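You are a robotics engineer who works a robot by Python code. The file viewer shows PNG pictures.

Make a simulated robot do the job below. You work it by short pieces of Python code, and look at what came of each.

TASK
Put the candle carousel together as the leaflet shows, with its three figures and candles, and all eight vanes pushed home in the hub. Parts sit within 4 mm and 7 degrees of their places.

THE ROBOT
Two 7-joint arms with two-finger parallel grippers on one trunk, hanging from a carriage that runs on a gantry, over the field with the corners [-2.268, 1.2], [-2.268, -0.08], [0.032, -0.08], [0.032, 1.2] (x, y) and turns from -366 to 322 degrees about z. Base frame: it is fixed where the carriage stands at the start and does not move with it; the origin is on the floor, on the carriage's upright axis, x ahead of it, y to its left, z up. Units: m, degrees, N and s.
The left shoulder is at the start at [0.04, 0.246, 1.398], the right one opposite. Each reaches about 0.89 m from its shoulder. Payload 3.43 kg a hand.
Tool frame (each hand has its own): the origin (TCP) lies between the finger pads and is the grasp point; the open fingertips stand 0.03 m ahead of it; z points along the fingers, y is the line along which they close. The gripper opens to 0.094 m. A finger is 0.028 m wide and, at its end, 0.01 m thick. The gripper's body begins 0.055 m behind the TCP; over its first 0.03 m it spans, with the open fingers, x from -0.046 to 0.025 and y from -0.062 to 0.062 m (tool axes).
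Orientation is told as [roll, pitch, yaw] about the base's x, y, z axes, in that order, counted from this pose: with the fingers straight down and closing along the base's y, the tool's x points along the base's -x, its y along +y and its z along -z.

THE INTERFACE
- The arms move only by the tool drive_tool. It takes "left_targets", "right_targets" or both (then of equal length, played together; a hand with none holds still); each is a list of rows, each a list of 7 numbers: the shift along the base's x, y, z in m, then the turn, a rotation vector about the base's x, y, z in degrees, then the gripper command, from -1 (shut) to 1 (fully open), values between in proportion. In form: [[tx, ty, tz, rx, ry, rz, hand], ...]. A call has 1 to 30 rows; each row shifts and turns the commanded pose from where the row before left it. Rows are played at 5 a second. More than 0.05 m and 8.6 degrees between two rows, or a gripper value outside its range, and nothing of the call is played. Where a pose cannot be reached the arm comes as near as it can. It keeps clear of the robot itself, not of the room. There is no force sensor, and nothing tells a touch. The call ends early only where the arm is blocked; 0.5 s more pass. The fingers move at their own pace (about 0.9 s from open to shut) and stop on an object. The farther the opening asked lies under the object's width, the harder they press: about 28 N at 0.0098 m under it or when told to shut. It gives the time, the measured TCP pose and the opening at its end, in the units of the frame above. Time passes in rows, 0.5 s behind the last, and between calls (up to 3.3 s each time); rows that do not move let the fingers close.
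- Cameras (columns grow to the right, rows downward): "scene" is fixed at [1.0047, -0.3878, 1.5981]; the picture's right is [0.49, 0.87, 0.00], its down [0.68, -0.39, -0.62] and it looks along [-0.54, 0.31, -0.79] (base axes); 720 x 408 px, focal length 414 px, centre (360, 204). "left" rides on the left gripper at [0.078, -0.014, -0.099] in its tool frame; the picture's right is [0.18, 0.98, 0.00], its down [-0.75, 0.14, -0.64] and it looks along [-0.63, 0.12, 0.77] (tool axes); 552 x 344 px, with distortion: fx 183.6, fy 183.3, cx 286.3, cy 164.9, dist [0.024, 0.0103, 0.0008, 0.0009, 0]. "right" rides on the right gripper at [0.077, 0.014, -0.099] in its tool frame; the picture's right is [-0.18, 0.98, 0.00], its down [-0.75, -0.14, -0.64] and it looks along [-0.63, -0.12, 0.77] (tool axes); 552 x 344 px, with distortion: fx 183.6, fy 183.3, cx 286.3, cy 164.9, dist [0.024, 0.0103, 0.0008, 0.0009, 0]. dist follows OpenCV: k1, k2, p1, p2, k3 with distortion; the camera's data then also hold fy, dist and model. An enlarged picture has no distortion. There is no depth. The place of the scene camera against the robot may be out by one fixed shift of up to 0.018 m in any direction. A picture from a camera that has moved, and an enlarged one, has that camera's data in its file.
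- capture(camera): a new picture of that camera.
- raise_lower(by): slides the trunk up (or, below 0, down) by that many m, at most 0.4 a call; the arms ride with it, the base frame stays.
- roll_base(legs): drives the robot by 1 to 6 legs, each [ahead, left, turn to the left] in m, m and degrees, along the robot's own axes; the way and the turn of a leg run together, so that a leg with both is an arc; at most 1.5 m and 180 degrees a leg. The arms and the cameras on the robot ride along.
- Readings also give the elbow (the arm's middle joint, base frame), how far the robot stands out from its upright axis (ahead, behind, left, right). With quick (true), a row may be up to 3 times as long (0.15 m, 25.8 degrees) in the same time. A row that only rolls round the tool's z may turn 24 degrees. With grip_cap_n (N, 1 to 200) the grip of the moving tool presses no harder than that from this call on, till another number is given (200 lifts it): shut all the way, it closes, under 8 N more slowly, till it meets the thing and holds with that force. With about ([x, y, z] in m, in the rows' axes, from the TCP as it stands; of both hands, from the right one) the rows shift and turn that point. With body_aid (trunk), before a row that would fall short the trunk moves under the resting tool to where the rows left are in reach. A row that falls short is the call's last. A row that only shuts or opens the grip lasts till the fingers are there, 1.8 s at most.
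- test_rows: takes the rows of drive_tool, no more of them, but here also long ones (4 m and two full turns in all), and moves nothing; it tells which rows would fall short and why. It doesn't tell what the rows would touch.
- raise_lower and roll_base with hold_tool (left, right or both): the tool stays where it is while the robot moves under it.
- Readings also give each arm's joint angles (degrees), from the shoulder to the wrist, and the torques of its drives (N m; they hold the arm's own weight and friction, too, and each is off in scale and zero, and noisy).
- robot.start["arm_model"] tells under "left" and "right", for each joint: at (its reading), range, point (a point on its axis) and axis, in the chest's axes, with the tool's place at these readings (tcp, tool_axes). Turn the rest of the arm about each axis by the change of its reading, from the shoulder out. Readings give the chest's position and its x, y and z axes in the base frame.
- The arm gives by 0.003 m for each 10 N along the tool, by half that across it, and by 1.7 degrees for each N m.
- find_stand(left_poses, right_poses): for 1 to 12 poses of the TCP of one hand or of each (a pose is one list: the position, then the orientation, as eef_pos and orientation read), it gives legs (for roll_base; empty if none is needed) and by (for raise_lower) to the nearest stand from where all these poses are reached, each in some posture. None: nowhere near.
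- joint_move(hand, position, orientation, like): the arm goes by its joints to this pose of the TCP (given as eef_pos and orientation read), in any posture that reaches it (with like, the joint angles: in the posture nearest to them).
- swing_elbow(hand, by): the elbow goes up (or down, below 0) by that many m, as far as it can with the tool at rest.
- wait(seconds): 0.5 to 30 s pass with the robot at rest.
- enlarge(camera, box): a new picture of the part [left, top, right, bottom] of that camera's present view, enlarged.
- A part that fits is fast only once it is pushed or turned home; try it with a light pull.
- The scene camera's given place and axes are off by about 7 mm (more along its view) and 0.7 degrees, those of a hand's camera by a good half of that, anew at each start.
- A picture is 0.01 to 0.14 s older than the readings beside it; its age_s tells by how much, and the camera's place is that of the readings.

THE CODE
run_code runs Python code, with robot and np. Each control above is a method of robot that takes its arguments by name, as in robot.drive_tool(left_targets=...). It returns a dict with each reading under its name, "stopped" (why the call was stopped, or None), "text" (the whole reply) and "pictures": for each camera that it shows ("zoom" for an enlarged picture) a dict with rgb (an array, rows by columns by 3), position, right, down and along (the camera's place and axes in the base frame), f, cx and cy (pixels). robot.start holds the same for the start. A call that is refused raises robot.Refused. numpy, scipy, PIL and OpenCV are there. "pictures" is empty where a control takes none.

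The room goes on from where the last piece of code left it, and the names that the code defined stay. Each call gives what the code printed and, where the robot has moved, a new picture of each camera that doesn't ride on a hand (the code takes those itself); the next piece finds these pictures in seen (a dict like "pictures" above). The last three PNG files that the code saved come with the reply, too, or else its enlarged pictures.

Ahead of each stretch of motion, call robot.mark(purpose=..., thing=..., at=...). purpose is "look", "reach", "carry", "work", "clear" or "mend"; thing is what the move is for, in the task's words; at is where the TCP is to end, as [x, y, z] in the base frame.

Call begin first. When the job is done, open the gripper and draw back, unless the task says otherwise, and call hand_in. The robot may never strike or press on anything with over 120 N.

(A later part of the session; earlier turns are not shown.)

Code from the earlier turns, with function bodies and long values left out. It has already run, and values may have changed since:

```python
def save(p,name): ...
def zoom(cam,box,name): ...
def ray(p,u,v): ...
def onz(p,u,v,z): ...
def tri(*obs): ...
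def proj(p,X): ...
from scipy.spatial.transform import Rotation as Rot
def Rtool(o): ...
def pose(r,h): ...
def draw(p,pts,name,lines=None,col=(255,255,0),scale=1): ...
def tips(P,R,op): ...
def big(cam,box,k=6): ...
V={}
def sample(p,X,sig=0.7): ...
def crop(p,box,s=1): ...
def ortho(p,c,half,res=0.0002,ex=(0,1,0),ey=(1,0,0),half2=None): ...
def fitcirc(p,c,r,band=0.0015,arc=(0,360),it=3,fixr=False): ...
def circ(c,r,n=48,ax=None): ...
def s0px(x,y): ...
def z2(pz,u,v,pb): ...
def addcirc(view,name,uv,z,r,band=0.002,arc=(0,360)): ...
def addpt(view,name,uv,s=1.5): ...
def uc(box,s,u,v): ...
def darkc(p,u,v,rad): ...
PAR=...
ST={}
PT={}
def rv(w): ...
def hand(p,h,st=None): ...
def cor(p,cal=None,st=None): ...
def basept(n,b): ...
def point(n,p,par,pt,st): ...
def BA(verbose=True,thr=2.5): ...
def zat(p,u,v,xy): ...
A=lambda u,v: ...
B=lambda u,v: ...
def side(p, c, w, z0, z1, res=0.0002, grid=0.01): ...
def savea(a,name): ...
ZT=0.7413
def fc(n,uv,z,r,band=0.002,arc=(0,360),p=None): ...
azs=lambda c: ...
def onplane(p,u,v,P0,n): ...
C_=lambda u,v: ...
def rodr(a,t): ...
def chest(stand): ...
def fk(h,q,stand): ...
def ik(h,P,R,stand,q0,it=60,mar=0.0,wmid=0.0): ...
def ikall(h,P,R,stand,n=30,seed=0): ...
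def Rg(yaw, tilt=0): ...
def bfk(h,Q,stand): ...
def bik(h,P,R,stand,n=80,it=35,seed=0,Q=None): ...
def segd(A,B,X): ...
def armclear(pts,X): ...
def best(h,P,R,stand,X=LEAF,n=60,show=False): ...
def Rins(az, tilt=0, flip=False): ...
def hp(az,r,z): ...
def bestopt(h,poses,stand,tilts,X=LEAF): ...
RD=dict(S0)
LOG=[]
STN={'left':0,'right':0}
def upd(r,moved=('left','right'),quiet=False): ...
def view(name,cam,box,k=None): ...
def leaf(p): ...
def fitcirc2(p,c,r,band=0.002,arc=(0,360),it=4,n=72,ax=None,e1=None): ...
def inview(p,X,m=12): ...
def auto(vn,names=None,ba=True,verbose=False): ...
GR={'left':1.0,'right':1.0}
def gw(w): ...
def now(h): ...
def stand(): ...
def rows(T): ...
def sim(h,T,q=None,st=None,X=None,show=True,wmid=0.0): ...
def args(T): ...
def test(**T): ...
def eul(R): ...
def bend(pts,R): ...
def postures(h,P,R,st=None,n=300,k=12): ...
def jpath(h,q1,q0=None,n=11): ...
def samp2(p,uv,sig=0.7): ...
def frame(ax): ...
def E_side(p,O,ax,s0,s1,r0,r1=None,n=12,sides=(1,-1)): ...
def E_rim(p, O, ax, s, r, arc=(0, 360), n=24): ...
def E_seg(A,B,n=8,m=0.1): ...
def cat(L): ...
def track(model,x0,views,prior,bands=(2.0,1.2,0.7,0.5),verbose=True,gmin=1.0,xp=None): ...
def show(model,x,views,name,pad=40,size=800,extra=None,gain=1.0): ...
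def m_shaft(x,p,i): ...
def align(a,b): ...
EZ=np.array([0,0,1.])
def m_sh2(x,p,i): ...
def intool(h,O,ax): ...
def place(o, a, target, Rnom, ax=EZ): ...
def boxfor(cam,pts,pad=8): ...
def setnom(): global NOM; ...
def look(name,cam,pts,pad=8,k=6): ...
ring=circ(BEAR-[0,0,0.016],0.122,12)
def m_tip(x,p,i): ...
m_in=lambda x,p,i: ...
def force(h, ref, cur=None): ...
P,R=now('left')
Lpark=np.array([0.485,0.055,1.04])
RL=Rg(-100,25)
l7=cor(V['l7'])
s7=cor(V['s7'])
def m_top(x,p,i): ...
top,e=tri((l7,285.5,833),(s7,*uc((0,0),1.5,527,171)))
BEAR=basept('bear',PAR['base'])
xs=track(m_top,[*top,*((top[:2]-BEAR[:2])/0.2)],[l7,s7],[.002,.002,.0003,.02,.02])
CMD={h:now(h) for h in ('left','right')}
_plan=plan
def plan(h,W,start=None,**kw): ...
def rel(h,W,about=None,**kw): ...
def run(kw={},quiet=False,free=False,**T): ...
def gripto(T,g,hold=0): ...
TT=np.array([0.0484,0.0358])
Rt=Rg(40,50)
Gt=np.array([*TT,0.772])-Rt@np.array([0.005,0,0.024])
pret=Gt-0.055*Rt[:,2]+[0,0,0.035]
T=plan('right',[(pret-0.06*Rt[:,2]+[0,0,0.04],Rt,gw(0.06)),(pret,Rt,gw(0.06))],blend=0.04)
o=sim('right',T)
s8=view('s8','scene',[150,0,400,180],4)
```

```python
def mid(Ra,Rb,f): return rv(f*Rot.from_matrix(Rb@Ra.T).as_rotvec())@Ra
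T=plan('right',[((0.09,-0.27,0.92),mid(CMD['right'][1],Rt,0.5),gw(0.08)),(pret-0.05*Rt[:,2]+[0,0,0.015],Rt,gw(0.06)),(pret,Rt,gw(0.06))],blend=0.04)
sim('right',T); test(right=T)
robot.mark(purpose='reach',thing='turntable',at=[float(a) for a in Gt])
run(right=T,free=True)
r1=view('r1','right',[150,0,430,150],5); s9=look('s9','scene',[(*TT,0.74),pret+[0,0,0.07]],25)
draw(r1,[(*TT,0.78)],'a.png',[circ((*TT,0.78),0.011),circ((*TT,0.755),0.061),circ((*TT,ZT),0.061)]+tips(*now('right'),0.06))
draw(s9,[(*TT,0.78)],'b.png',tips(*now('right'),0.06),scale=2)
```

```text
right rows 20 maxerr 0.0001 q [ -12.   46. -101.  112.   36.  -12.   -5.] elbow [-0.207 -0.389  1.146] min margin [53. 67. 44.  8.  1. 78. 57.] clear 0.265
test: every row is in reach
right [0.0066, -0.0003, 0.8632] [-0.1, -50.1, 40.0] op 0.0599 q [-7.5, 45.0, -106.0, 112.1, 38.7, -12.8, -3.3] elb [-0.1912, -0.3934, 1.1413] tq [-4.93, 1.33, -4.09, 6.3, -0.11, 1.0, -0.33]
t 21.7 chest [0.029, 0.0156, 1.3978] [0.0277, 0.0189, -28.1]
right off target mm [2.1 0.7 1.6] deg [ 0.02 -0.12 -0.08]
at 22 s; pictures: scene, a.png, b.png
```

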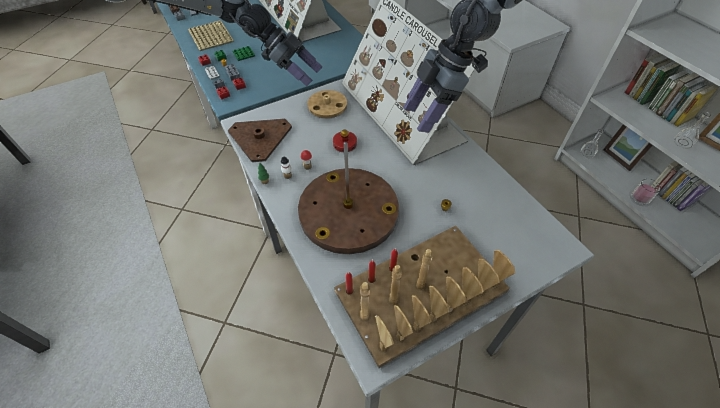

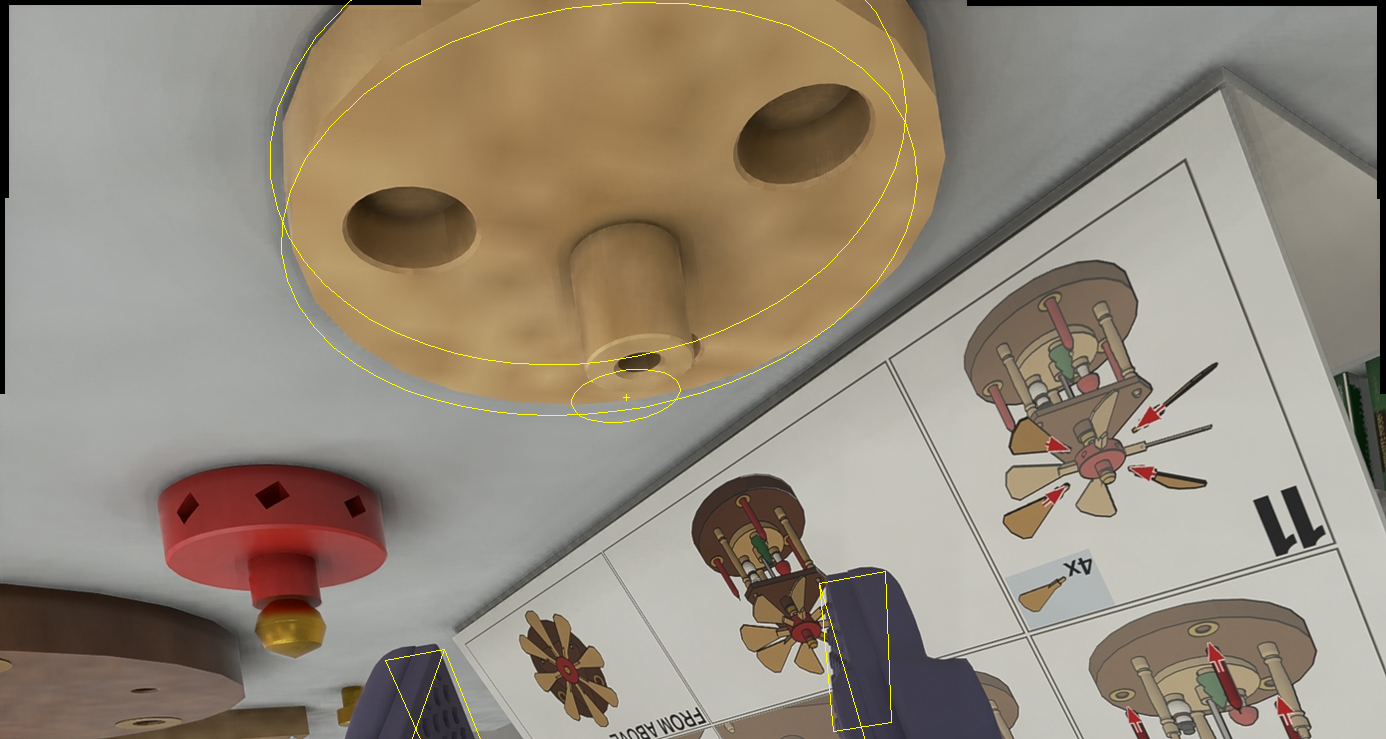

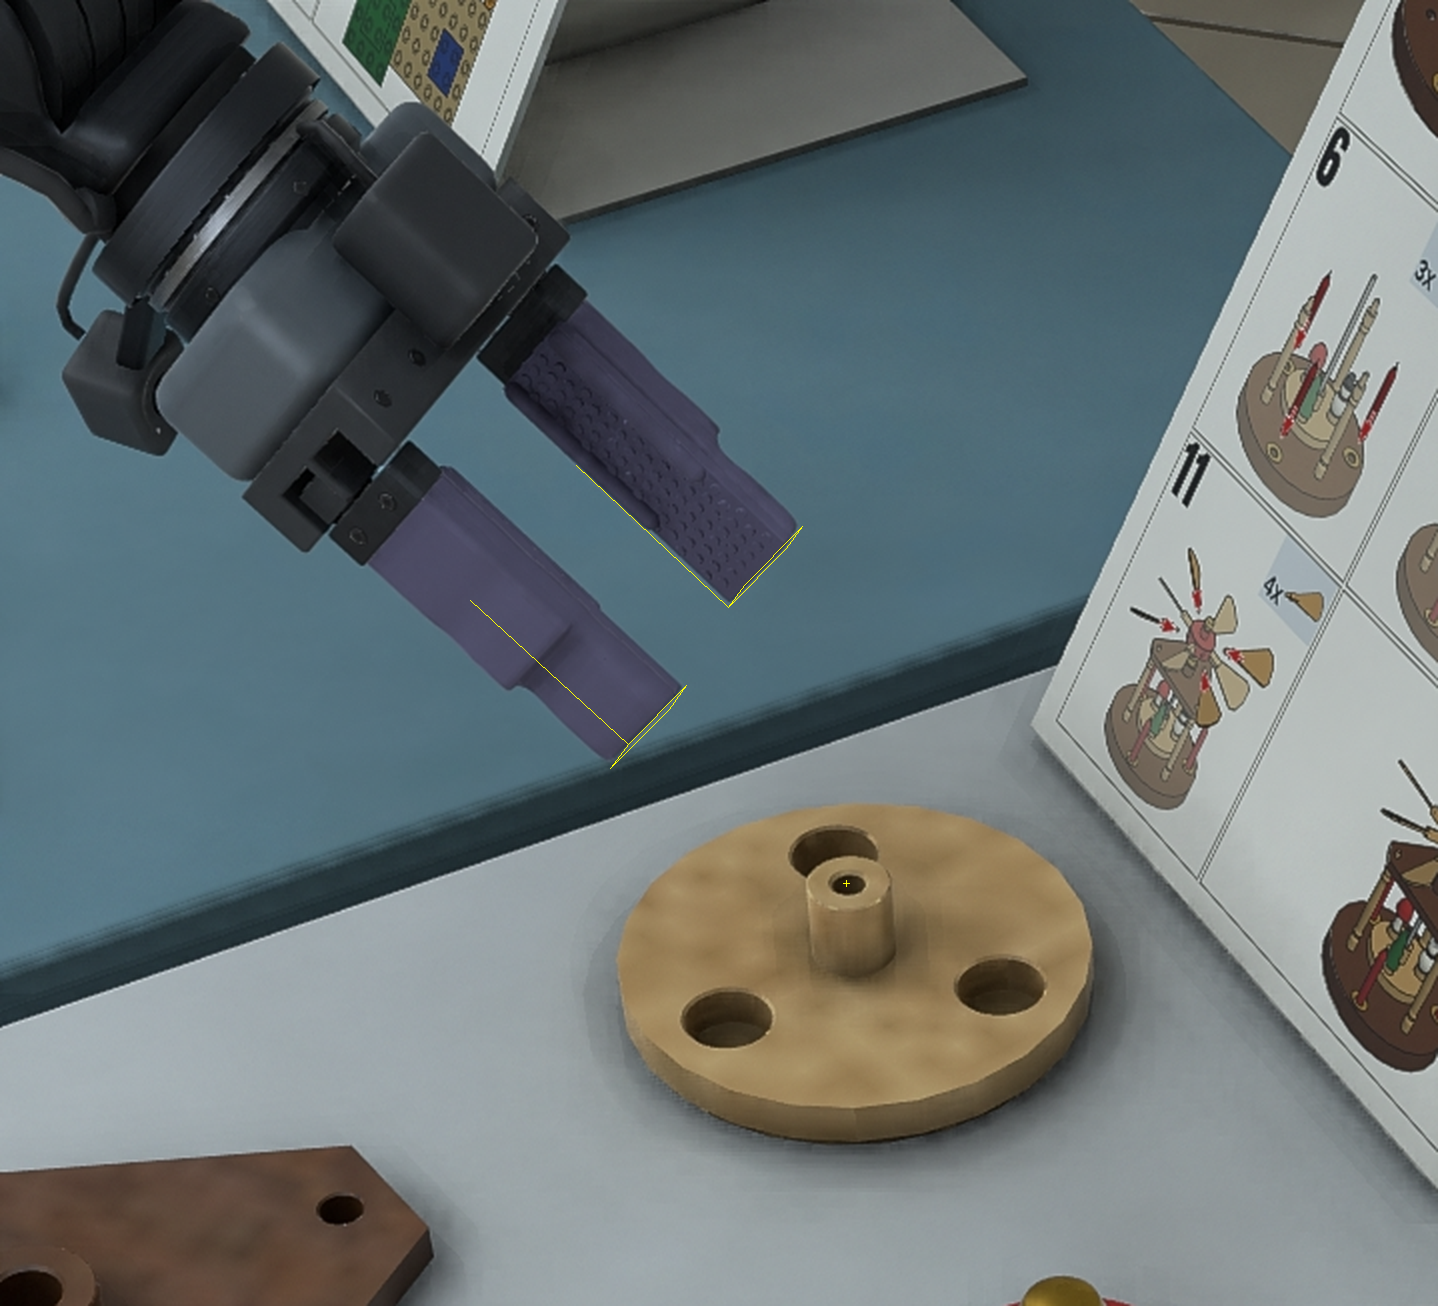

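```python
U2=lambda u,v: uc((0,0),2,u,v)
for n,a,b in [('ttb',(639,362),(847,883)),('tth0',(412,229),(727,1018)),('tth1',(804,136),(834,854)),('lf0',(1186,160),(1057,720)),('lf1',(889,358),(1197,878))]:
    addpt('r1',n,a,2.5); addpt('s9',n,U2(*b),1.0)
addpt('s9','T:right:scr:-1:-2',U2(382,397),0.8); addpt('s9','T:right:scr:-1:-1',U2(418,357),0.8); addpt('s9','T:right:tip:1:1',U2(729,605),1.5)
BA(); r1=cor(V['r1']); s9=cor(V['s9']); s=cor(V['s0'])
for n in ('ttb','tth0','tth1','lf0','lf1','rc0'): print(n,PT[n])
def m_tt(x,p,i,ax=EZ):
    O=x[:3]; a=x[3]; L=[E_rim(p,O,ax,x[4],0.011),E_side(p,O,ax,0.002,x[4]-0.002,0.011,n=6),E_rim(p,O,ax,0,0.011,(-70,70),8),E_rim(p,O,ax,0,x[5],(100,260),20)]
    for k in range(3): L.append(E_rim(p,O+x[6]*np.array([np.cos(a+k*2.0944),np.sin(a+k*2.0944),0]),ax,0,0.0116,(-100,100),12))
    return cat(L)
xt=track(m_tt,[*PT['ttb'][:2],PT['tth0'][2],np.radians(40.7),PT['ttb'][2]-PT['tth0'][2],0.062,0.041],[r1,s9],[.002,.002,.002,.05,.002,.001,.001]); show(m_tt,xt,[r1,s9],'a.png')
```

```text
cost 55.10558245488992 406 152
scene [ 5.0266  6.3863 10.4776] [-0.4381 -0.3365  0.049 ] sd [0.9  1.05 1.14] [0.06 0.05 0.05]
left [-0.6075  5.3458  1.7514] [-0.1348 -0.0389  0.0784] sd [0.1  0.35 0.47] [0.08 0.06 0.06]
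right [ 3.9345 -1.1674 -1.3169] [0.0547 0.6267 0.467 ] sd [0.13 0.36 0.47] [0.1  0.08 0.07]
scr [ 0.0241  0.0216  0.0394 -0.0641] sd [0.0002 0.0001 0.0001 0.0005]
tip [0.0135 0.0008 0.03  ] sd [0.0002 0.0002 0.0004]
base [ 0.4435 -0.1029  0.7664 -1.1376  0.1021  0.0839  0.0156] sd [0.0003 0.0003 0.0007 0.0011 0.0002 0.0001 0.0002]
L0 [ 0.41 -0.52  0.05] [-0.01 -0.06 -0.07]
L1 [-0.12 -0.25  0.76] [-0.06 -0.03  0.09]
L2 [0.19 0.6  0.63] [-0.05 -0.04 -0.04]
L4 [ 0.16  0.49 -0.33] [ 0.06 -0.   -0.  ]
L5 [-0.18 -0.38  0.12] [-0.03  0.01  0.02]
L6 [-0.2   0.27 -0.9 ] [ 0.07  0.04 -0.  ]
L8 [ 0.05 -0.42 -0.42] [0.03 0.02 0.04]
R0 [ 0.22 -0.1  -0.49] [-0.07  0.01  0.02]
R1 [-0.26  0.36  0.21] [ 0.01  0.03 -0.04]
R2 [-0.27 -0.05  0.36] [ 0.05 -0.02  0.01]
  res ('s0', 'hC') [ 0.2 -1.3]
  res ('l7', 'hB') [-0.1  2.9]
ttb [0.0441 0.0376 0.7754]
tth0 [ 0.0516 -0.0025  0.7533]
tth1 [0.0053 0.0515 0.7534]
lf0 [-0.0188  0.1318  0.7517]
lf1 [0.0603 0.1315 0.7518]
rc0 [ 0.6226 -0.235   0.7618]
fit [0.0442 0.0377 0.7536 0.709  0.0219 0.0621 0.041 ] sd*1e3 [0.03 0.03 0.03 0.82 0.04 0.06 0.03] inliers ['74/100', '92/100']
at 22 s; pictures: a.png
```

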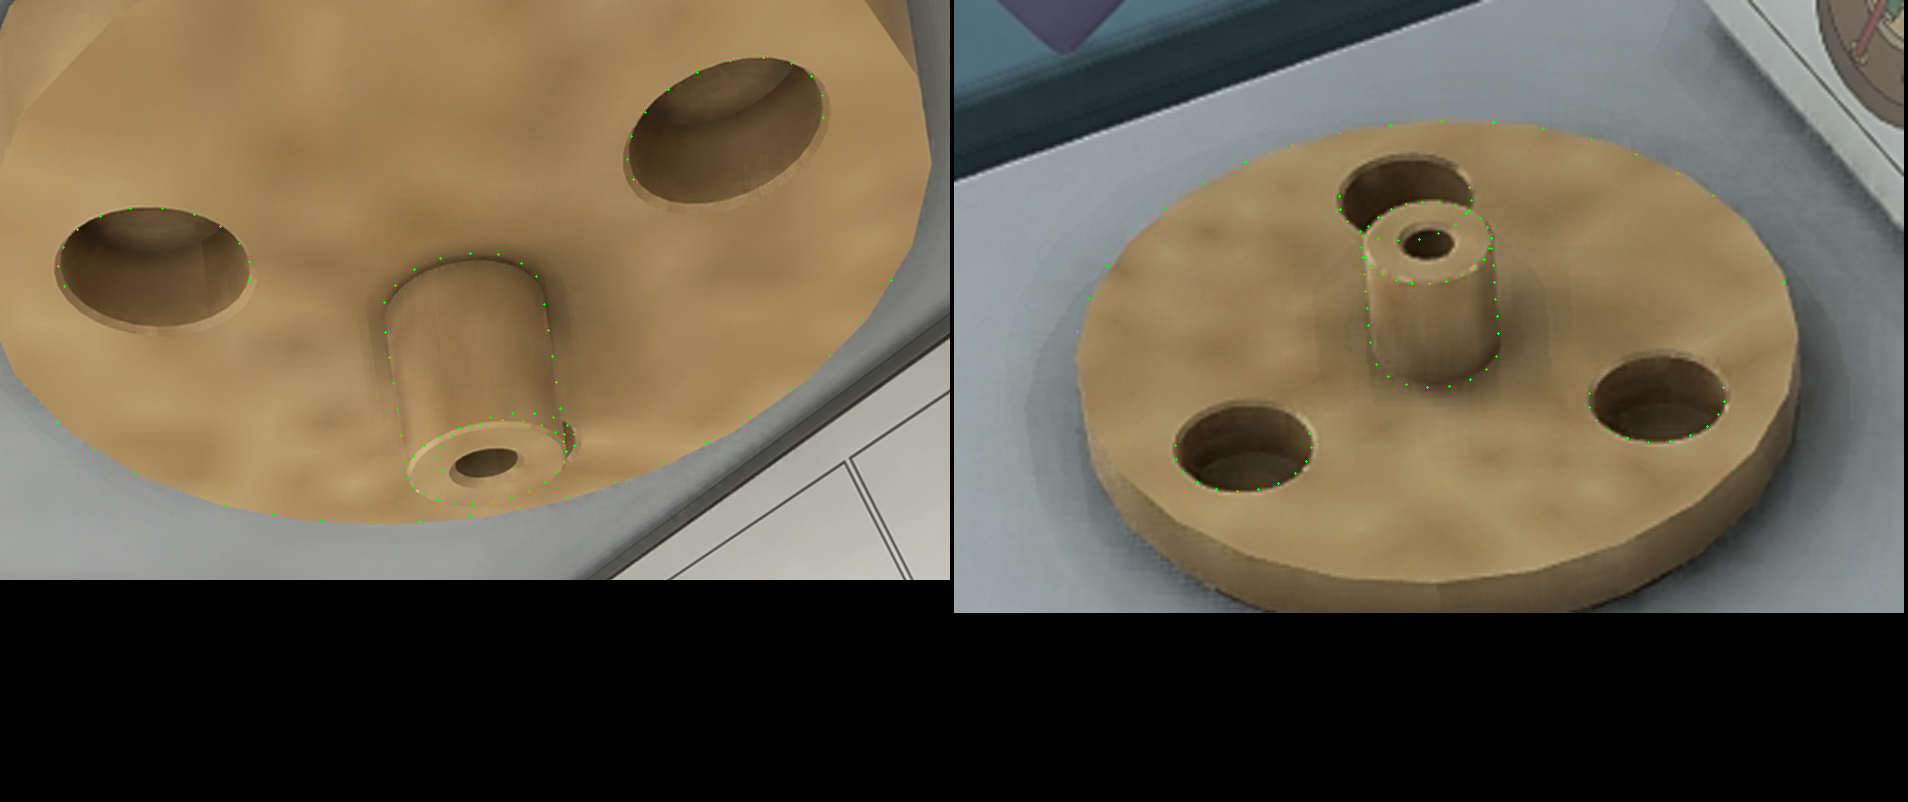

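```python
ZT=0.7417
TT=np.array([0.0442,0.0377]); Gt=np.array([*TT,0.7672])-Rt@np.array([0.005,0,0.024])
T=plan('right',[(Gt-0.02*Rt[:,2]+[0,0,0.012],Rt,gw(0.045)),(Gt,Rt,gw(0.042))],acc=0.009,blend=0.01); T=gripto(T,-1.0,1)
sim('right',T); test(right=T)
robot.mark(purpose='reach',thing='turntable',at=[float(a) for a in Gt])
run(right=T)
r2=look('r2','right',circ((*TT,0.755),0.065),10,5); s10=look('s10','scene',circ((*TT,0.755),0.065),15)
def m_tt2(x,p,i):
    O=x[:3]; e1,e2,ax=frame([x[4],x[5],1.]); a=x[3]; L=[E_rim(p,O,ax,0,0.011,(-50,50),8),E_rim(p,O,ax,0,0.062,(100,260),24),E_rim(p,O,ax,-0.012,0.062,(-70,70),16)]
    for k in range(3): L.append(E_rim(p,O+0.041*(np.cos(a+k*2.0944)*e1+np.sin(a+k*2.0944)*e2),ax,0,0.0116,(-100,100),12))
    return cat(L)
xt=track(m_tt2,[*TT,0.7536,0.709,0,0],[r2,s10],[.002,.002,.002,.05,.02,.02]); show(m_tt2,xt,[r2,s10],'a.png',size=600)
```

```text
right rows 8 maxerr 0.0001 q [  -6.   34. -103.   95.   34.  -10.    5.] elbow [-0.165 -0.347  1.103] min margin [ 59.  57.  41.  33.  46. 102. 167.] clear 0.198
test: every row is in reach
right [0.0322, 0.0285, 0.7854] [-0.2, -49.9, 39.9] op 0.0201 q [-6.1, 33.7, -103.3, 94.3, 34.7, -10.0, 4.7] elb [-0.1649, -0.3458, 1.1027] tq [-4.57, -0.78, -3.02, 6.82, 0.23, 0.73, -0.47]
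t 24.0 chest [0.0291, 0.0156, 1.3981] [0.0277, 0.0189, -28.1]
right off target mm [-0.4  0.6 -1.1] deg [-0.16 -0.01 -0.25]
fit [ 0.0451  0.0375  0.7546  0.7313 -0.0029 -0.0012] sd*1e3 [0.04 0.04 0.02 1.31 0.52 0.44] inliers ['40/84', '65/84']
at 24 s; pictures: scene, a.png
```

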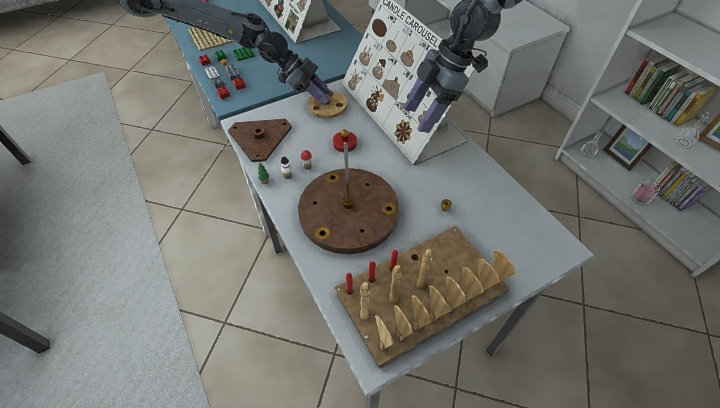

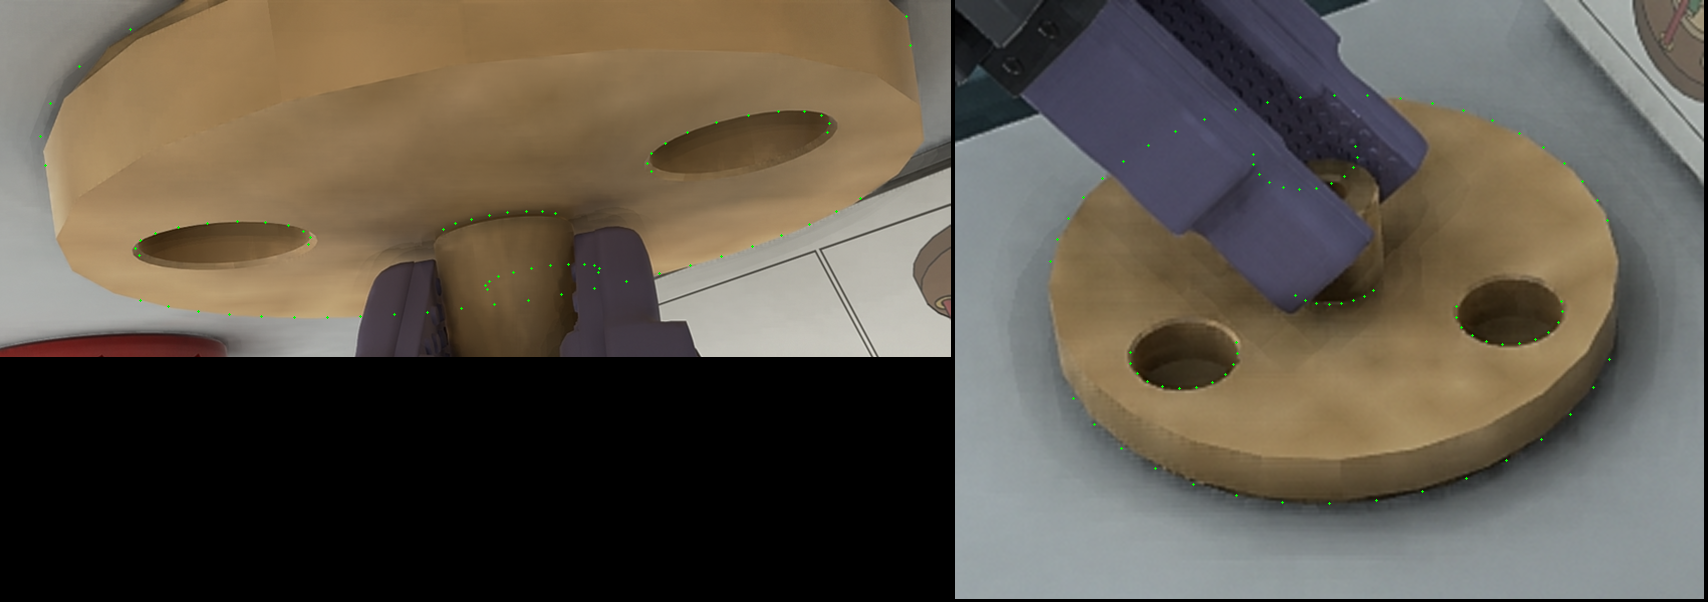

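```python
o_,a_=intool('right',xt[:3]-[0,0,0.012],[xt[4],xt[5],1]); print(o_,a_)
STOP=np.array([0.4432,-0.1026,0.9795])
Rt2=Rg(40+54.8-41.3,50); Ph,Rh=place(o_,a_,STOP+[0,0,0.009],Rt2)
P,R=CMD['right']; dirn=(Ph-P)*[1,1,0]; dirn/=np.linalg.norm(dirn)
T=plan('right',[(P+[0,0,0.05],R),(Ph-0.12*dirn+[0,0,0.012],Rh),(Ph+[0,0,0.012],Rh),(Ph,Rh)],blend=0.025,acc=0.01)
for t in T: print((t[0]+t[1]@o_).round(3),end=' ')
sim('right',T); test(right=T)
robot.mark(purpose='carry',thing='turntable',at=[float(a) for a in Ph-[0,0,0.206]])
run(right=T,free=True)
P,R=now('right'); O=P+R@o_; ax=R@a_; disc=np.vstack([circ(O,0.065),O-[0,0,0.08],O+[0,0,0.04]])
r3=look('r3','right',disc,10,5); s11=look('s11','scene',disc,10); l8=look('l8','left',disc,10,5)
l8=cor(V['l8']); x0=[*(O+0.012*ax),np.radians(54.8),ax[0],ax[1]]; print(x0)
xt=track(m_tt2,x0,[r3,s11,l8],[.002,.002,.002,.05,.02,.02]); show(m_tt2,xt,[s11,l8],'a.png',size=800,extra=[STOP,STOP-[0,0,0.05]]); save(r3,'b.png')
```

```text
[ 0.0227 -0.0012  0.0396] [-0.763  -0.0013 -0.6464]
[0.045 0.037 0.744] [0.045 0.037 0.75 ] [0.045 0.037 0.766] [0.049 0.036 0.791] [0.074 0.027 0.814] [0.103 0.017 0.836] [0.133 0.007 0.857] [ 0.162 -0.004  0.878] [ 0.192 -0.014  0.9  ] [ 0.221 -0.024  0.921] [ 0.25  -0.034  0.942] [ 0.28  -0.045  0.964] [ 0.309 -0.055  0.985] [ 0.342 -0.066  1.   ] [ 0.377 -0.079  1.   ] [ 0.41  -0.091  1.001] [ 0.433 -0.099  1.   ] [ 0.443 -0.103  0.994] [ 0.443 -0.103  0.989] right rows 18 maxerr 0.0001 q [ 51.  30. -77. 105. -40. -14.  57.] elbow [ 0.094 -0.463  1.21 ] min margin [ 60.  53.  43.  15.  43.  78. 112.] clear 0.198
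test: every row is in reach
right [0.4336, -0.1139, 1.0308] [-0.4, -49.9, 53.6] op 0.0201 q [50.3, 30.2, -76.3, 104.9, -40.2, -14.5, 56.5] elb [0.0939, -0.4662, 1.209] tq [17.49, -2.77, 13.36, 4.73, 1.71, 0.64, -0.43]
t 28.1 chest [0.0279, 0.016, 1.3983] [0.0277, 0.0189, -28.1]
right off target mm [ 0.7  0.5 -0.6] deg [ 0.03 -0.25 -0.21]
[np.float64(0.4440367323070735), np.float64(-0.10216243164623823), np.float64(0.999973263899672), np.float64(0.9564404300928926), np.float64(-0.004320865743249328), np.float64(-0.00048653718978184475)]
fit [ 0.4423 -0.1017  0.9996  0.9682 -0.0048  0.0114] sd*1e3 [0.03 0.03 0.02 1.28 0.55 0.44] inliers ['31/84', '33/84', '40/84']
at 28 s; pictures: scene, a.png, b.png
```

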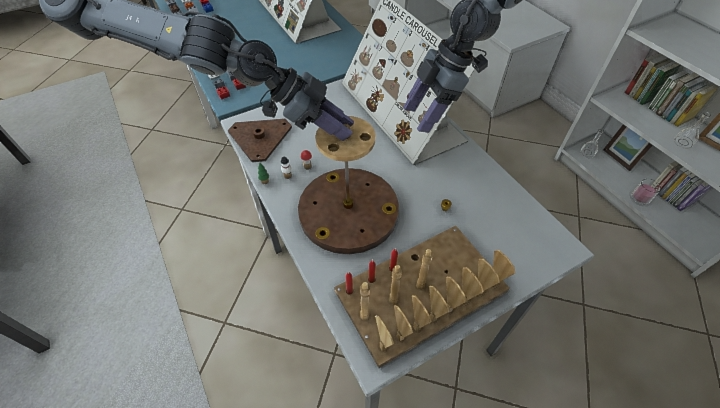

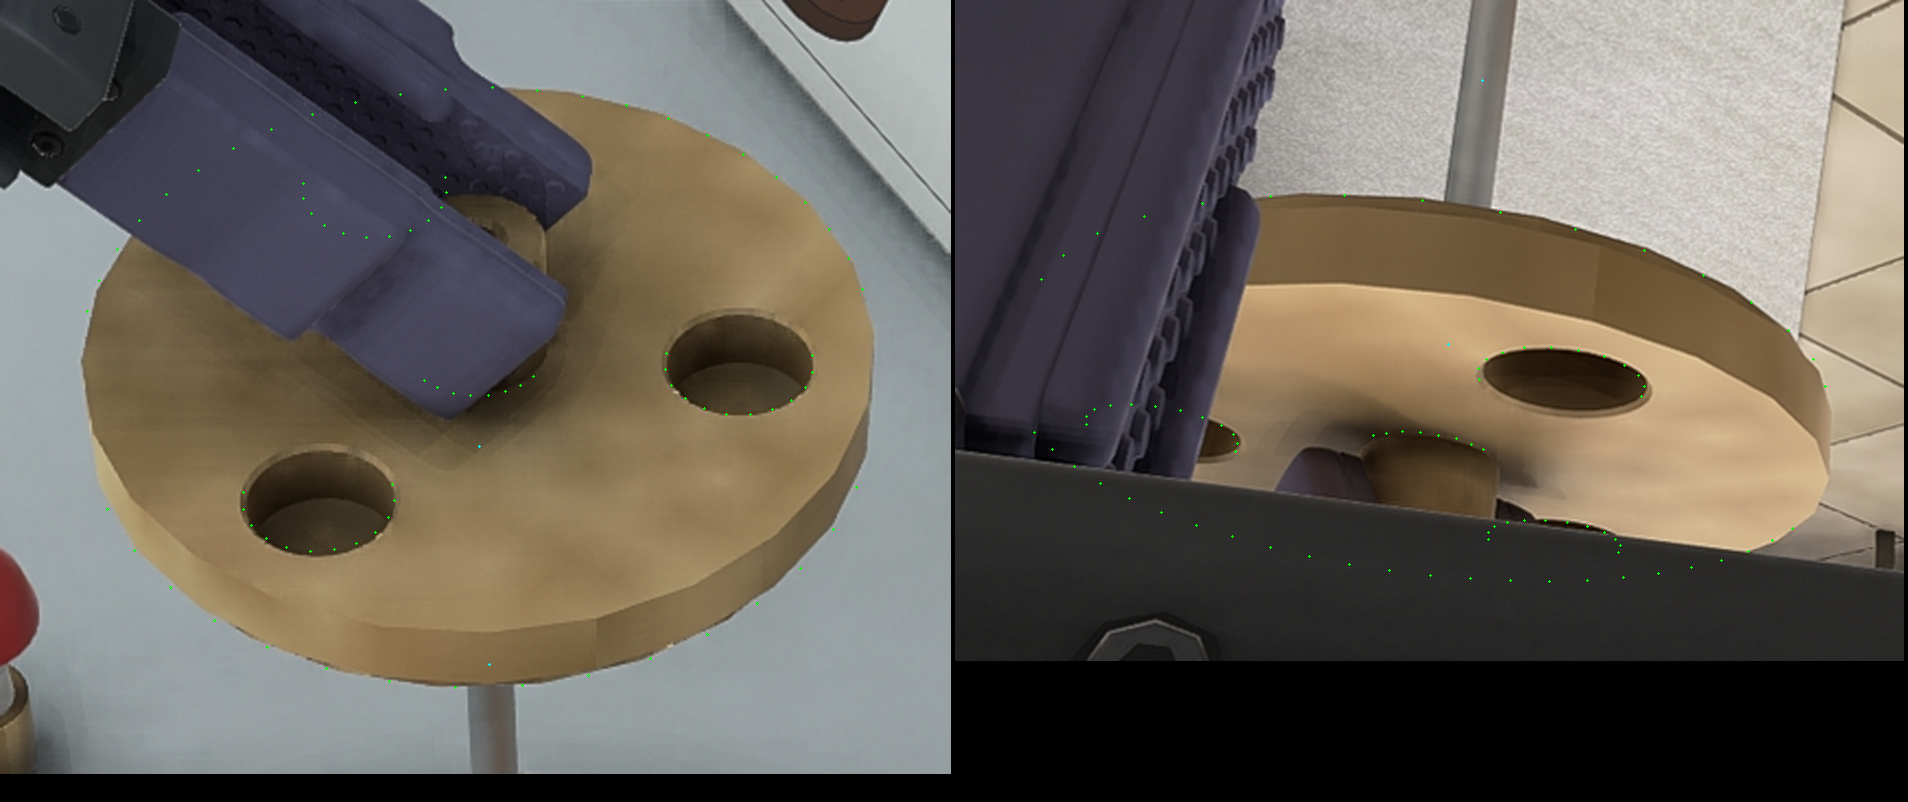

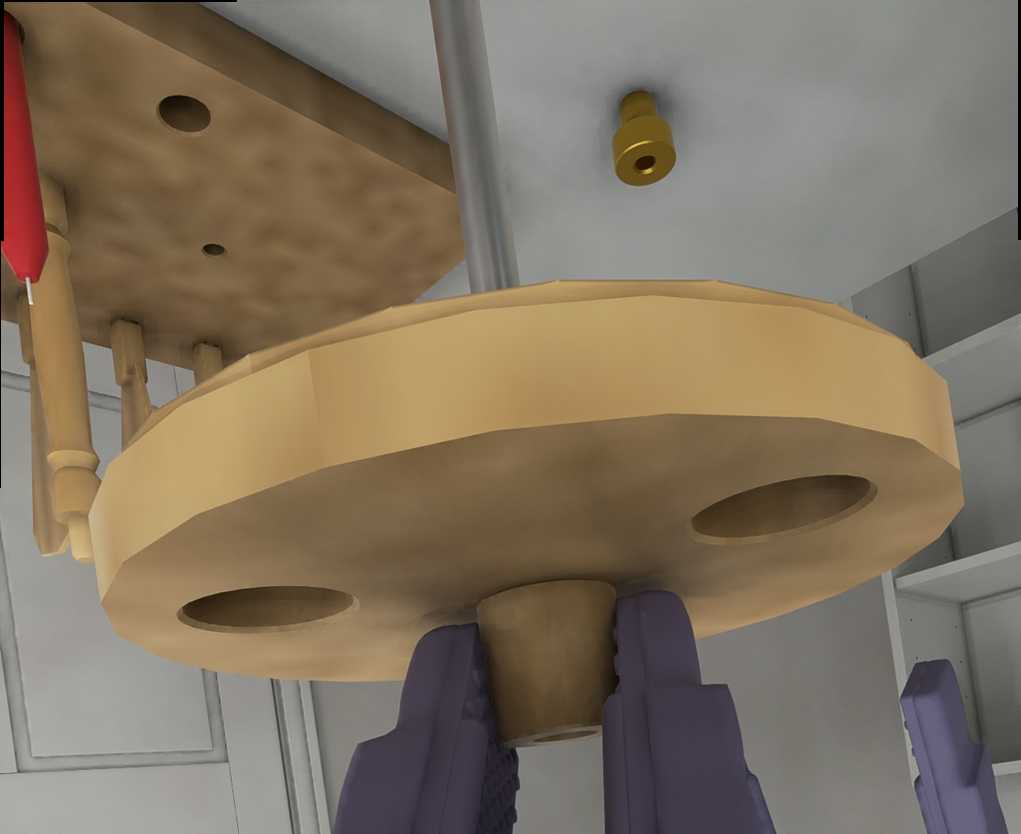

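```python
auto('r3',['rh','bush'],ba=False); addpt('r3','wick2',(31,303),1.5); addpt('r3','bush',(644,163),1.5); addpt('r3','rh',(185,114),1.5); BA(False)
r3=cor(V['r3']); s11=cor(V['s11']); l8=cor(V['l8']); print(ST['R%d'%STN['right']])
def m_sl(x,p,i): return E_side(p,x[:3],np.array([0,0,1.]),-0.085,-0.045,0.004,n=12)
def shift(p,d): q=dict(p); q['position']=p['position']+d; return q
vs=[]
for p in (r3,s11,l8):
    x=track(m_sl,STOP,[p],[.001,.001,1e-6]); vs.append(shift(p,STOP-x))
def m_tt3(x,p,i):
    O=x[:3]; e1,e2,ax=frame([x[4],x[5],1.]); a=x[3]; L=[]
    if i!=1: L+=[E_rim(p,O,ax,0,0.011,(-60,60),8)]
    if i==0: L+=[E_rim(p,O,ax,0.0219,0.0108,(-60,60),8)]
    for k in ([1,2],[0,2],[0])[i]: L.append(E_rim(p,O+0.041*(np.cos(a+k*2.0944)*e1+np.sin(a+k*2.0944)*e2),ax,0,x[6],(-95,95),18))
    return cat(L)
x3=track(m_tt3,[*xt,0.012],vs,[.002,.002,.002,.05,.02,.02,0.0005]); show(m_tt3,x3,vs,'a.png',size=500,pad=15)
```

```text
r3 rh[-3.7  1. ] bush[-3.7 -0.2]
[ 0.0007 -0.0008  0.0006 -0.0003 -0.0015 -0.0017]
fit [ 0.4443 -0.101   0.9795] sd*1e3 [0.43 0.44 0.  ] inliers ['18/24']
fit [ 0.4431 -0.1026  0.9795] sd*1e3 [0.89 0.44 0.  ] inliers ['18/24']
fit [ 0.443  -0.1034  0.9795] sd*1e3 [0.16 0.92 0.  ] inliers ['24/24']
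fit [ 0.4423 -0.1017  0.999   0.9697 -0.0143  0.      0.0117] sd*1e3 [0.04 0.04 0.03 0.97 0.71 0.75 0.03] inliers ['19/52', '33/36', '12/26']
at 28 s; pictures: a.png
```

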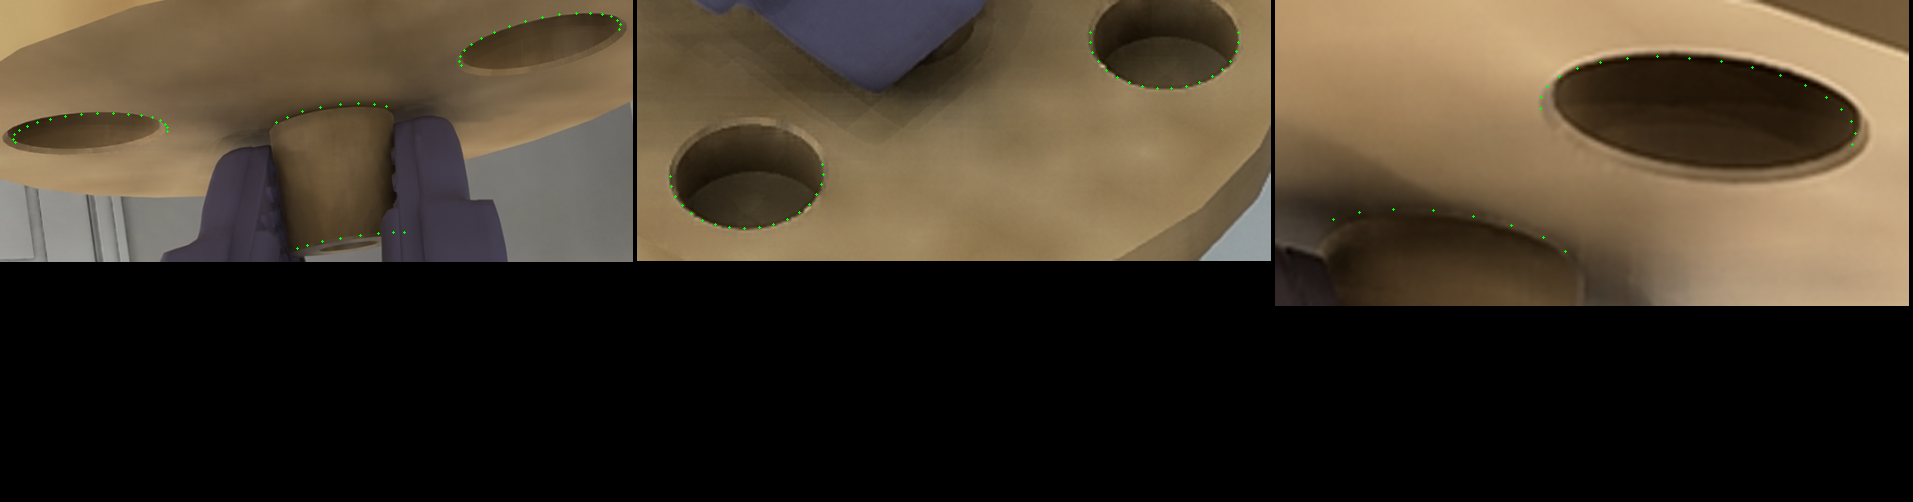

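```python
BA(thr=1.5)
for e in LOG:
    st=(e['chest position'][0],e['chest position'][1],np.degrees(np.arctan2(e['chest axes'][0][1],e['chest axes'][0][0])),e['chest position'][2])
    out=''
    for h in ('left','right'):
        p,r_,_,_=fk(h,e[h+'_joint angles'],st); P,R=pose(e,h); out+=' %s %s %s'%(h[0],((P-p)*1e3).round(1),np.degrees(Rot.from_matrix(R@r_.T).as_rotvec()).round(2))
    print(e['clock'],e['left_eef_pos'],e['right_eef_pos'],out)
r3=cor(V['r3']); print(V['r3']['raw'] if 'raw' in V['r3'] else V['r3']['position'])
draw(r3,[PT['rh'],PT['bush'],PT['wick2'],STOP,(0.7125,0.0003,0.7618)],'a.png',[[STOP,STOP-[0,0,0.1]]])
```

```text
cost 59.10006190735685 418 158
scene [ 5.4445  6.2271 10.4471] [-0.4457 -0.3568  0.0405] sd [0.89 1.04 1.12] [0.06 0.05 0.05]
left [-0.6315  5.414   1.6813] [-0.0973 -0.0219  0.0665] sd [0.1  0.34 0.45] [0.08 0.06 0.06]
right [ 3.9744 -1.182  -1.3618] [0.0154 0.5908 0.4396] sd [0.13 0.34 0.45] [0.1  0.08 0.06]
scr [ 0.0241  0.0216  0.0394 -0.0641] sd [0.0002 0.0001 0.0001 0.0005]
tip [0.0135 0.0009 0.03  ] sd [0.0002 0.0002 0.0004]
base [ 0.4433 -0.1028  0.7661 -1.1372  0.1021  0.0839  0.0156] sd [0.0003 0.0003 0.0007 0.001  0.0002 0.0001 0.0002]
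L0 [ 0.31 -0.33 -0.08] [-0.   -0.06 -0.06]
L1 [-0.15 -0.13  0.68] [-0.08 -0.04  0.1 ]
L2 [0.14 0.85 0.51] [-0.05 -0.05 -0.04]
L4 [ 0.07  0.51 -0.35] [ 0.06  0.   -0.  ]
L5 [-0.27 -0.35  0.09] [-0.03  0.01  0.02]
L6 [-0.31  0.32 -0.95] [0.07 0.04 0.  ]
L8 [-0.1  -0.36 -0.45] [0.03 0.03 0.04]
R0 [ 0.13  0.04 -0.6 ] [-0.04  0.04  0.05]
R1 [-0.23  0.36  0.19] [ 0.    0.03 -0.04]
R2 [-0.27 -0.08  0.33] [ 0.06 -0.02  0.01]
R4 [ 0.73 -0.83  0.56] [-0.01 -0.09 -0.1 ]
  res ('s0', 'cupA') [0.1 0.9]
  res ('s0', 'cupB') [0.3 1. ]
  res ('s0', 'cupC') [-0.2  0.9]
  res ('s0', 'hA') [-0.2 -1.1]
  res ('s0', 'hB') [ 0.  -0.8]
  res ('s0', 'hC') [ 0.2 -1.2]
  res ('l0', 'hB') [0.4 0.8]
  res ('r0', 'cupA') [-1.  -0.3]
  res ('r0', 'hA') [1.  0.5]
  res ('l0', 'T:left:scr:1:2') [0.2 1.6]
  res ('l1', 'rc1') [ 0. -2.]
  res ('l7', 'hB') [-0.1  2.9]
  res ('l7', 'hC') [-0.1  1.4]
  res ('s9', 'T:right:tip:1:1') [ 0.5 -2.2]
2.0 [0.4574, -0.1601, 1.0153] [0.2458, -0.5615, 0.9904]  l [-0.7  1.  -1.3] [0.03 0.06 0.03] r [-1.  -0.4 -0.5] [-0.03 -0.01  0.18]
4.9 [0.6631, 0.0259, 0.9828] [0.2456, -0.5615, 0.9901]  l [-0.4 -0.2 -1.7] [ 0.    0.14 -0.02] r [-0.1 -0.2 -1.3] [0.08 0.05 0.03]
7.5 [0.7147, 0.0096, 0.9523] [0.2457, -0.5615, 0.9903]  l [-0.3  1.7 -1.3] [ 0.15  0.02 -0.15] r [-0.  -0.2 -1.1] [0.08 0.05 0.13]
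10.5 [0.4439, -0.1031, 0.9991] [0.2456, -0.5614, 0.9903]  l [-1.3  1.  -0.2] [ 0.02  0.04 -0.07] r [-0.8 -0.1 -0.9] [0.11 0.01 0.17]
11.4 [0.4445, -0.1031, 0.9924] [0.2457, -0.5613, 0.9903]  l [-1.5  0.1 -0.4] [ 0.02  0.02 -0.2 ] r [-0.2 -0.4 -0.2] [ 0.06 -0.08  0.17]
13.8 [0.4449, -0.101, 0.9563] [0.2455, -0.5617, 0.9904]  l [0.1 1.  0.7] [ 0.03 -0.   -0.1 ] r [-0.8 -0.7  0.9] [-0.07  0.13  0.11]
14.5 [0.4445, -0.103, 0.9567] [0.246, -0.5616, 0.9904]  l [ 0.2 -0.9  1.9] [-0.04  0.02  0.01] r [-0.7 -0.6  0.7] [-0.03 -0.01  0.1 ]
17.2 [0.4842, 0.0561, 1.0347] [0.2456, -0.5615, 0.9903]  l [-0.1 -0.3 -0.4] [-0.01 -0.07  0.04] r [-0.6 -0.5 -0.6] [ 0.09 -0.02  0.04]
21.7 [0.4844, 0.0564, 1.0348] [0.0066, -0.0003, 0.8632]  l [-0.5 -0.4 -0.7] [ 0.05 -0.02 -0.08] r [ 0.5 -1.   0.5] [-0.09  0.02  0.09]
24.0 [0.4845, 0.0566, 1.0348] [0.0322, 0.0285, 0.7854]  l [ 0.2 -1.   0.2] [-0.08  0.04 -0.06] r [-2.  -0.1 -1.2] [-0.02  0.13  0.01]
28.1 [0.4844, 0.0565, 1.0348] [0.4336, -0.1139, 1.0308]  l [ 1.2 -1.1 -0.2] [ 0.02  0.06 -0.09] r [ 1.4 -1.3 -0.3] [ 0.   -0.05 -0.08]
[ 0.3454 -0.2064  1.0354]
at 28 s; pictures: a.png
```

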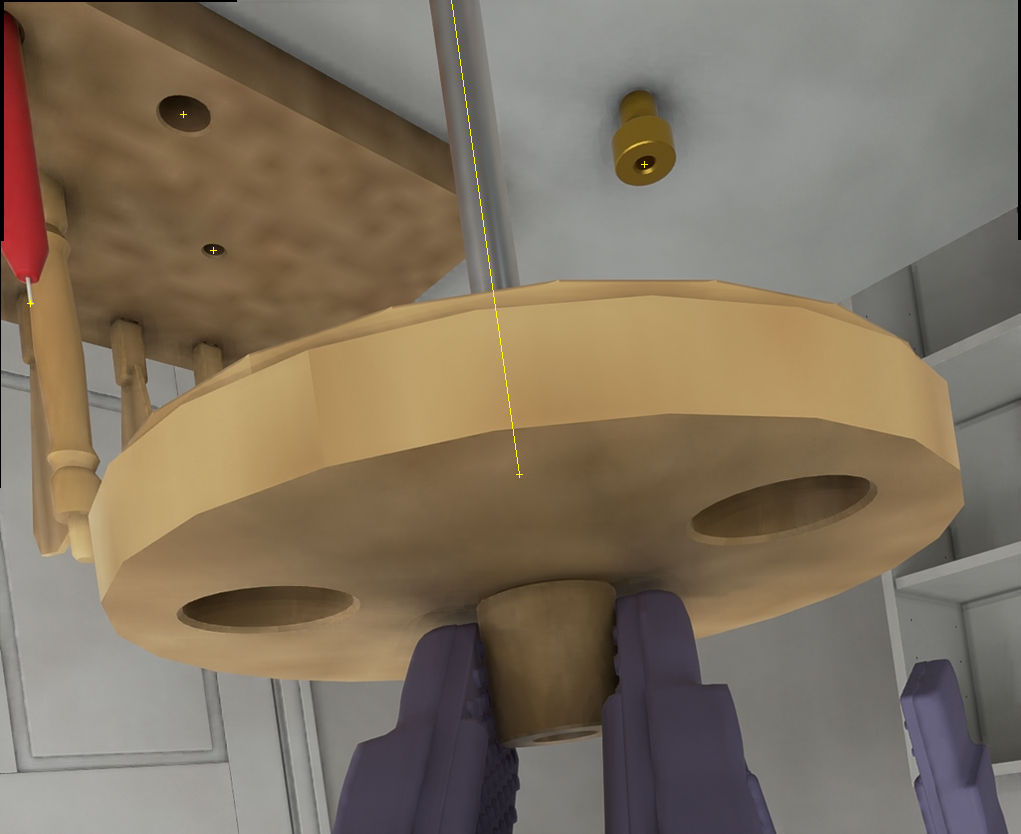

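```python
s11=cor(V['s11']); l8=cor(V['l8']); s7=cor(V['s7']); l7=cor(V['l7'])
xs=track(m_top,xs,[l7,s7],[.002,.002,.0003,.02,.02]); STOP=np.array([xs[0],xs[1],0.9793])
def latshift(p,model,X):
    d=X-p['position']; e=np.cross(EZ,d); e/=np.linalg.norm(e)
    x=track(lambda x,p,i: model(X+x[0]*e,p,i),[0],[p],[.001]); return shift(p,-x[0]*e)
vs=[latshift(p,m_sl,STOP) for p in (r3,s11,l8)]
x3=track(m_tt3,[*xt,0.0119],vs,[.002,.002,.002,.05,.02,.02,0.0005]); show(m_tt3,x3,vs,'a.png',size=500,pad=15)
for sel in ([0,1],[1,2],[0,2]):
    track(lambda x,p,i:m_tt3(x,p,sel[i]),x3,[vs[k] for k in sel],[.002,.002,.002,.05,.01,.01,0.0002])
```

```text
fit [ 0.4431 -0.1026  0.9778 -0.001   0.0005] sd*1e3 [0.05 0.06 0.08 0.45 0.59] inliers ['58/58', '54/58']
fit [0.0002] sd*1e3 [0.02] inliers ['16/24']
fit [0.] sd*1e3 [0.05] inliers ['18/24']
fit [0.] sd*1e3 [0.04] inliers ['24/24']
fit [ 0.4422 -0.1019  0.9994  0.972  -0.0067 -0.0019  0.0119] sd*1e3 [0.04 0.04 0.02 1.01 0.64 0.64 0.02] inliers ['34/52', '29/36', '19/26']
fit [ 0.4426 -0.102   0.9998  0.9638 -0.0156 -0.0109  0.0121] sd*1e3 [0.06 0.04 0.03 1.73 1.22 1.   0.02] inliers ['42/52', '21/36']
fit [ 0.4425 -0.1018  0.9997  0.9737  0.0083  0.0041  0.0115] sd*1e3 [0.12 0.12 0.07 2.64 4.86 2.8  0.05] inliers ['34/36', '23/26']
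fit [ 0.4425 -0.102   0.9994  0.9706 -0.0063 -0.0013  0.0122] sd*1e3 [0.04 0.05 0.02 1.31 0.62 0.84 0.02] inliers ['43/52', '24/26']
at 28 s; pictures: a.png
```

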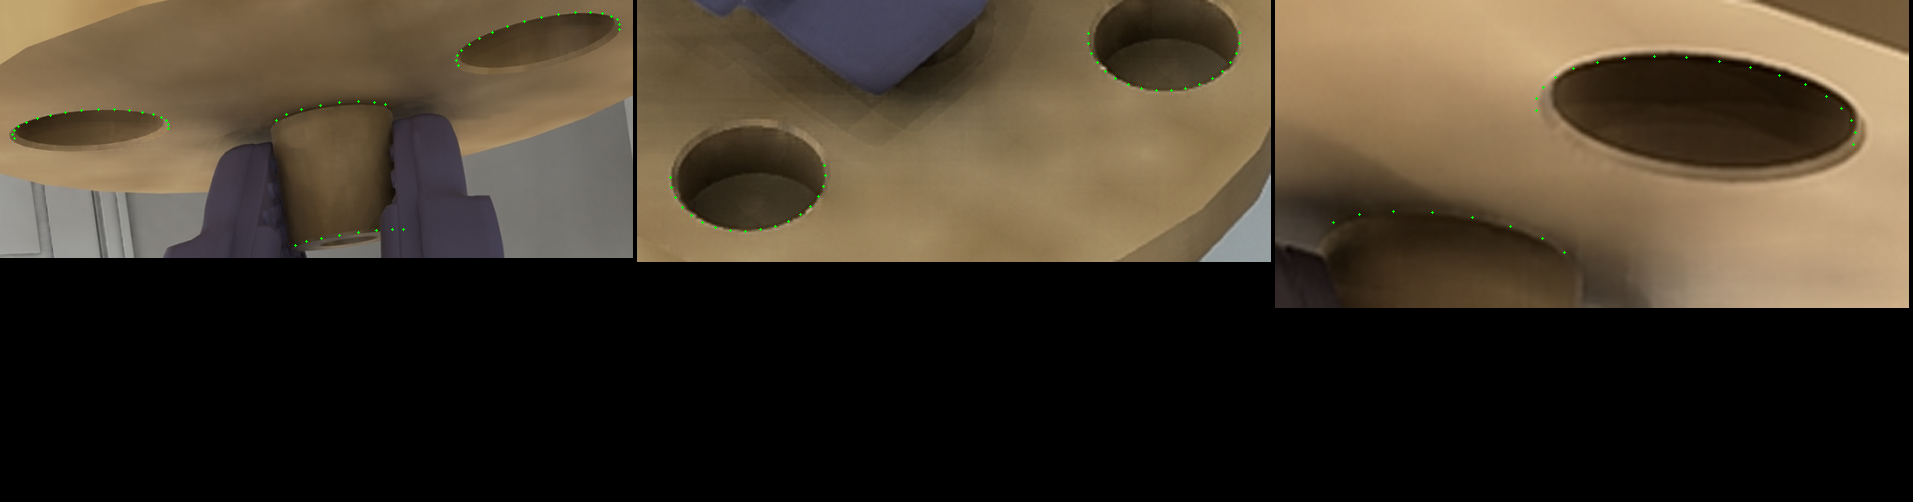

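```python
ref=LOG[-1]; O=np.array([0.4425,-0.102,0.9875])
T=rel('right',[([0.0006,-0.0006,-0.004],[0,0.25,0]),([0.0006,-0.0006,-0.028],[0,0.25,0])],about=O,acc=0.004,vmax=0.008,blend=0)
run(right=T); print(force('right',ref))
disc=np.vstack([circ(O-[0,0,0.02],0.065)]); s12=look('s12','scene',disc,5); save(crop(s12,[0,0,720,408],2),'a.png')
```

```text
right [0.4343, -0.1144, 1.0022] [0.5, -49.8, 53.0] op 0.0201 q [48.2, 29.4, -77.4, 101.1, -37.9, -13.1, 52.8] elb [0.0891, -0.457, 1.1952] tq [17.67, -2.02, 13.27, 5.06, 1.69, 0.48, -0.41]
t 29.5 chest [0.0278, 0.016, 1.3983] [0.0277, 0.0189, -28.1]
right off target mm [ 0.4  0.4 -1. ] deg [ 0.29  0.1  -0.06]
[ 1.1308  1.1817 -0.8598]
at 30 s; pictures: scene, a.png
```

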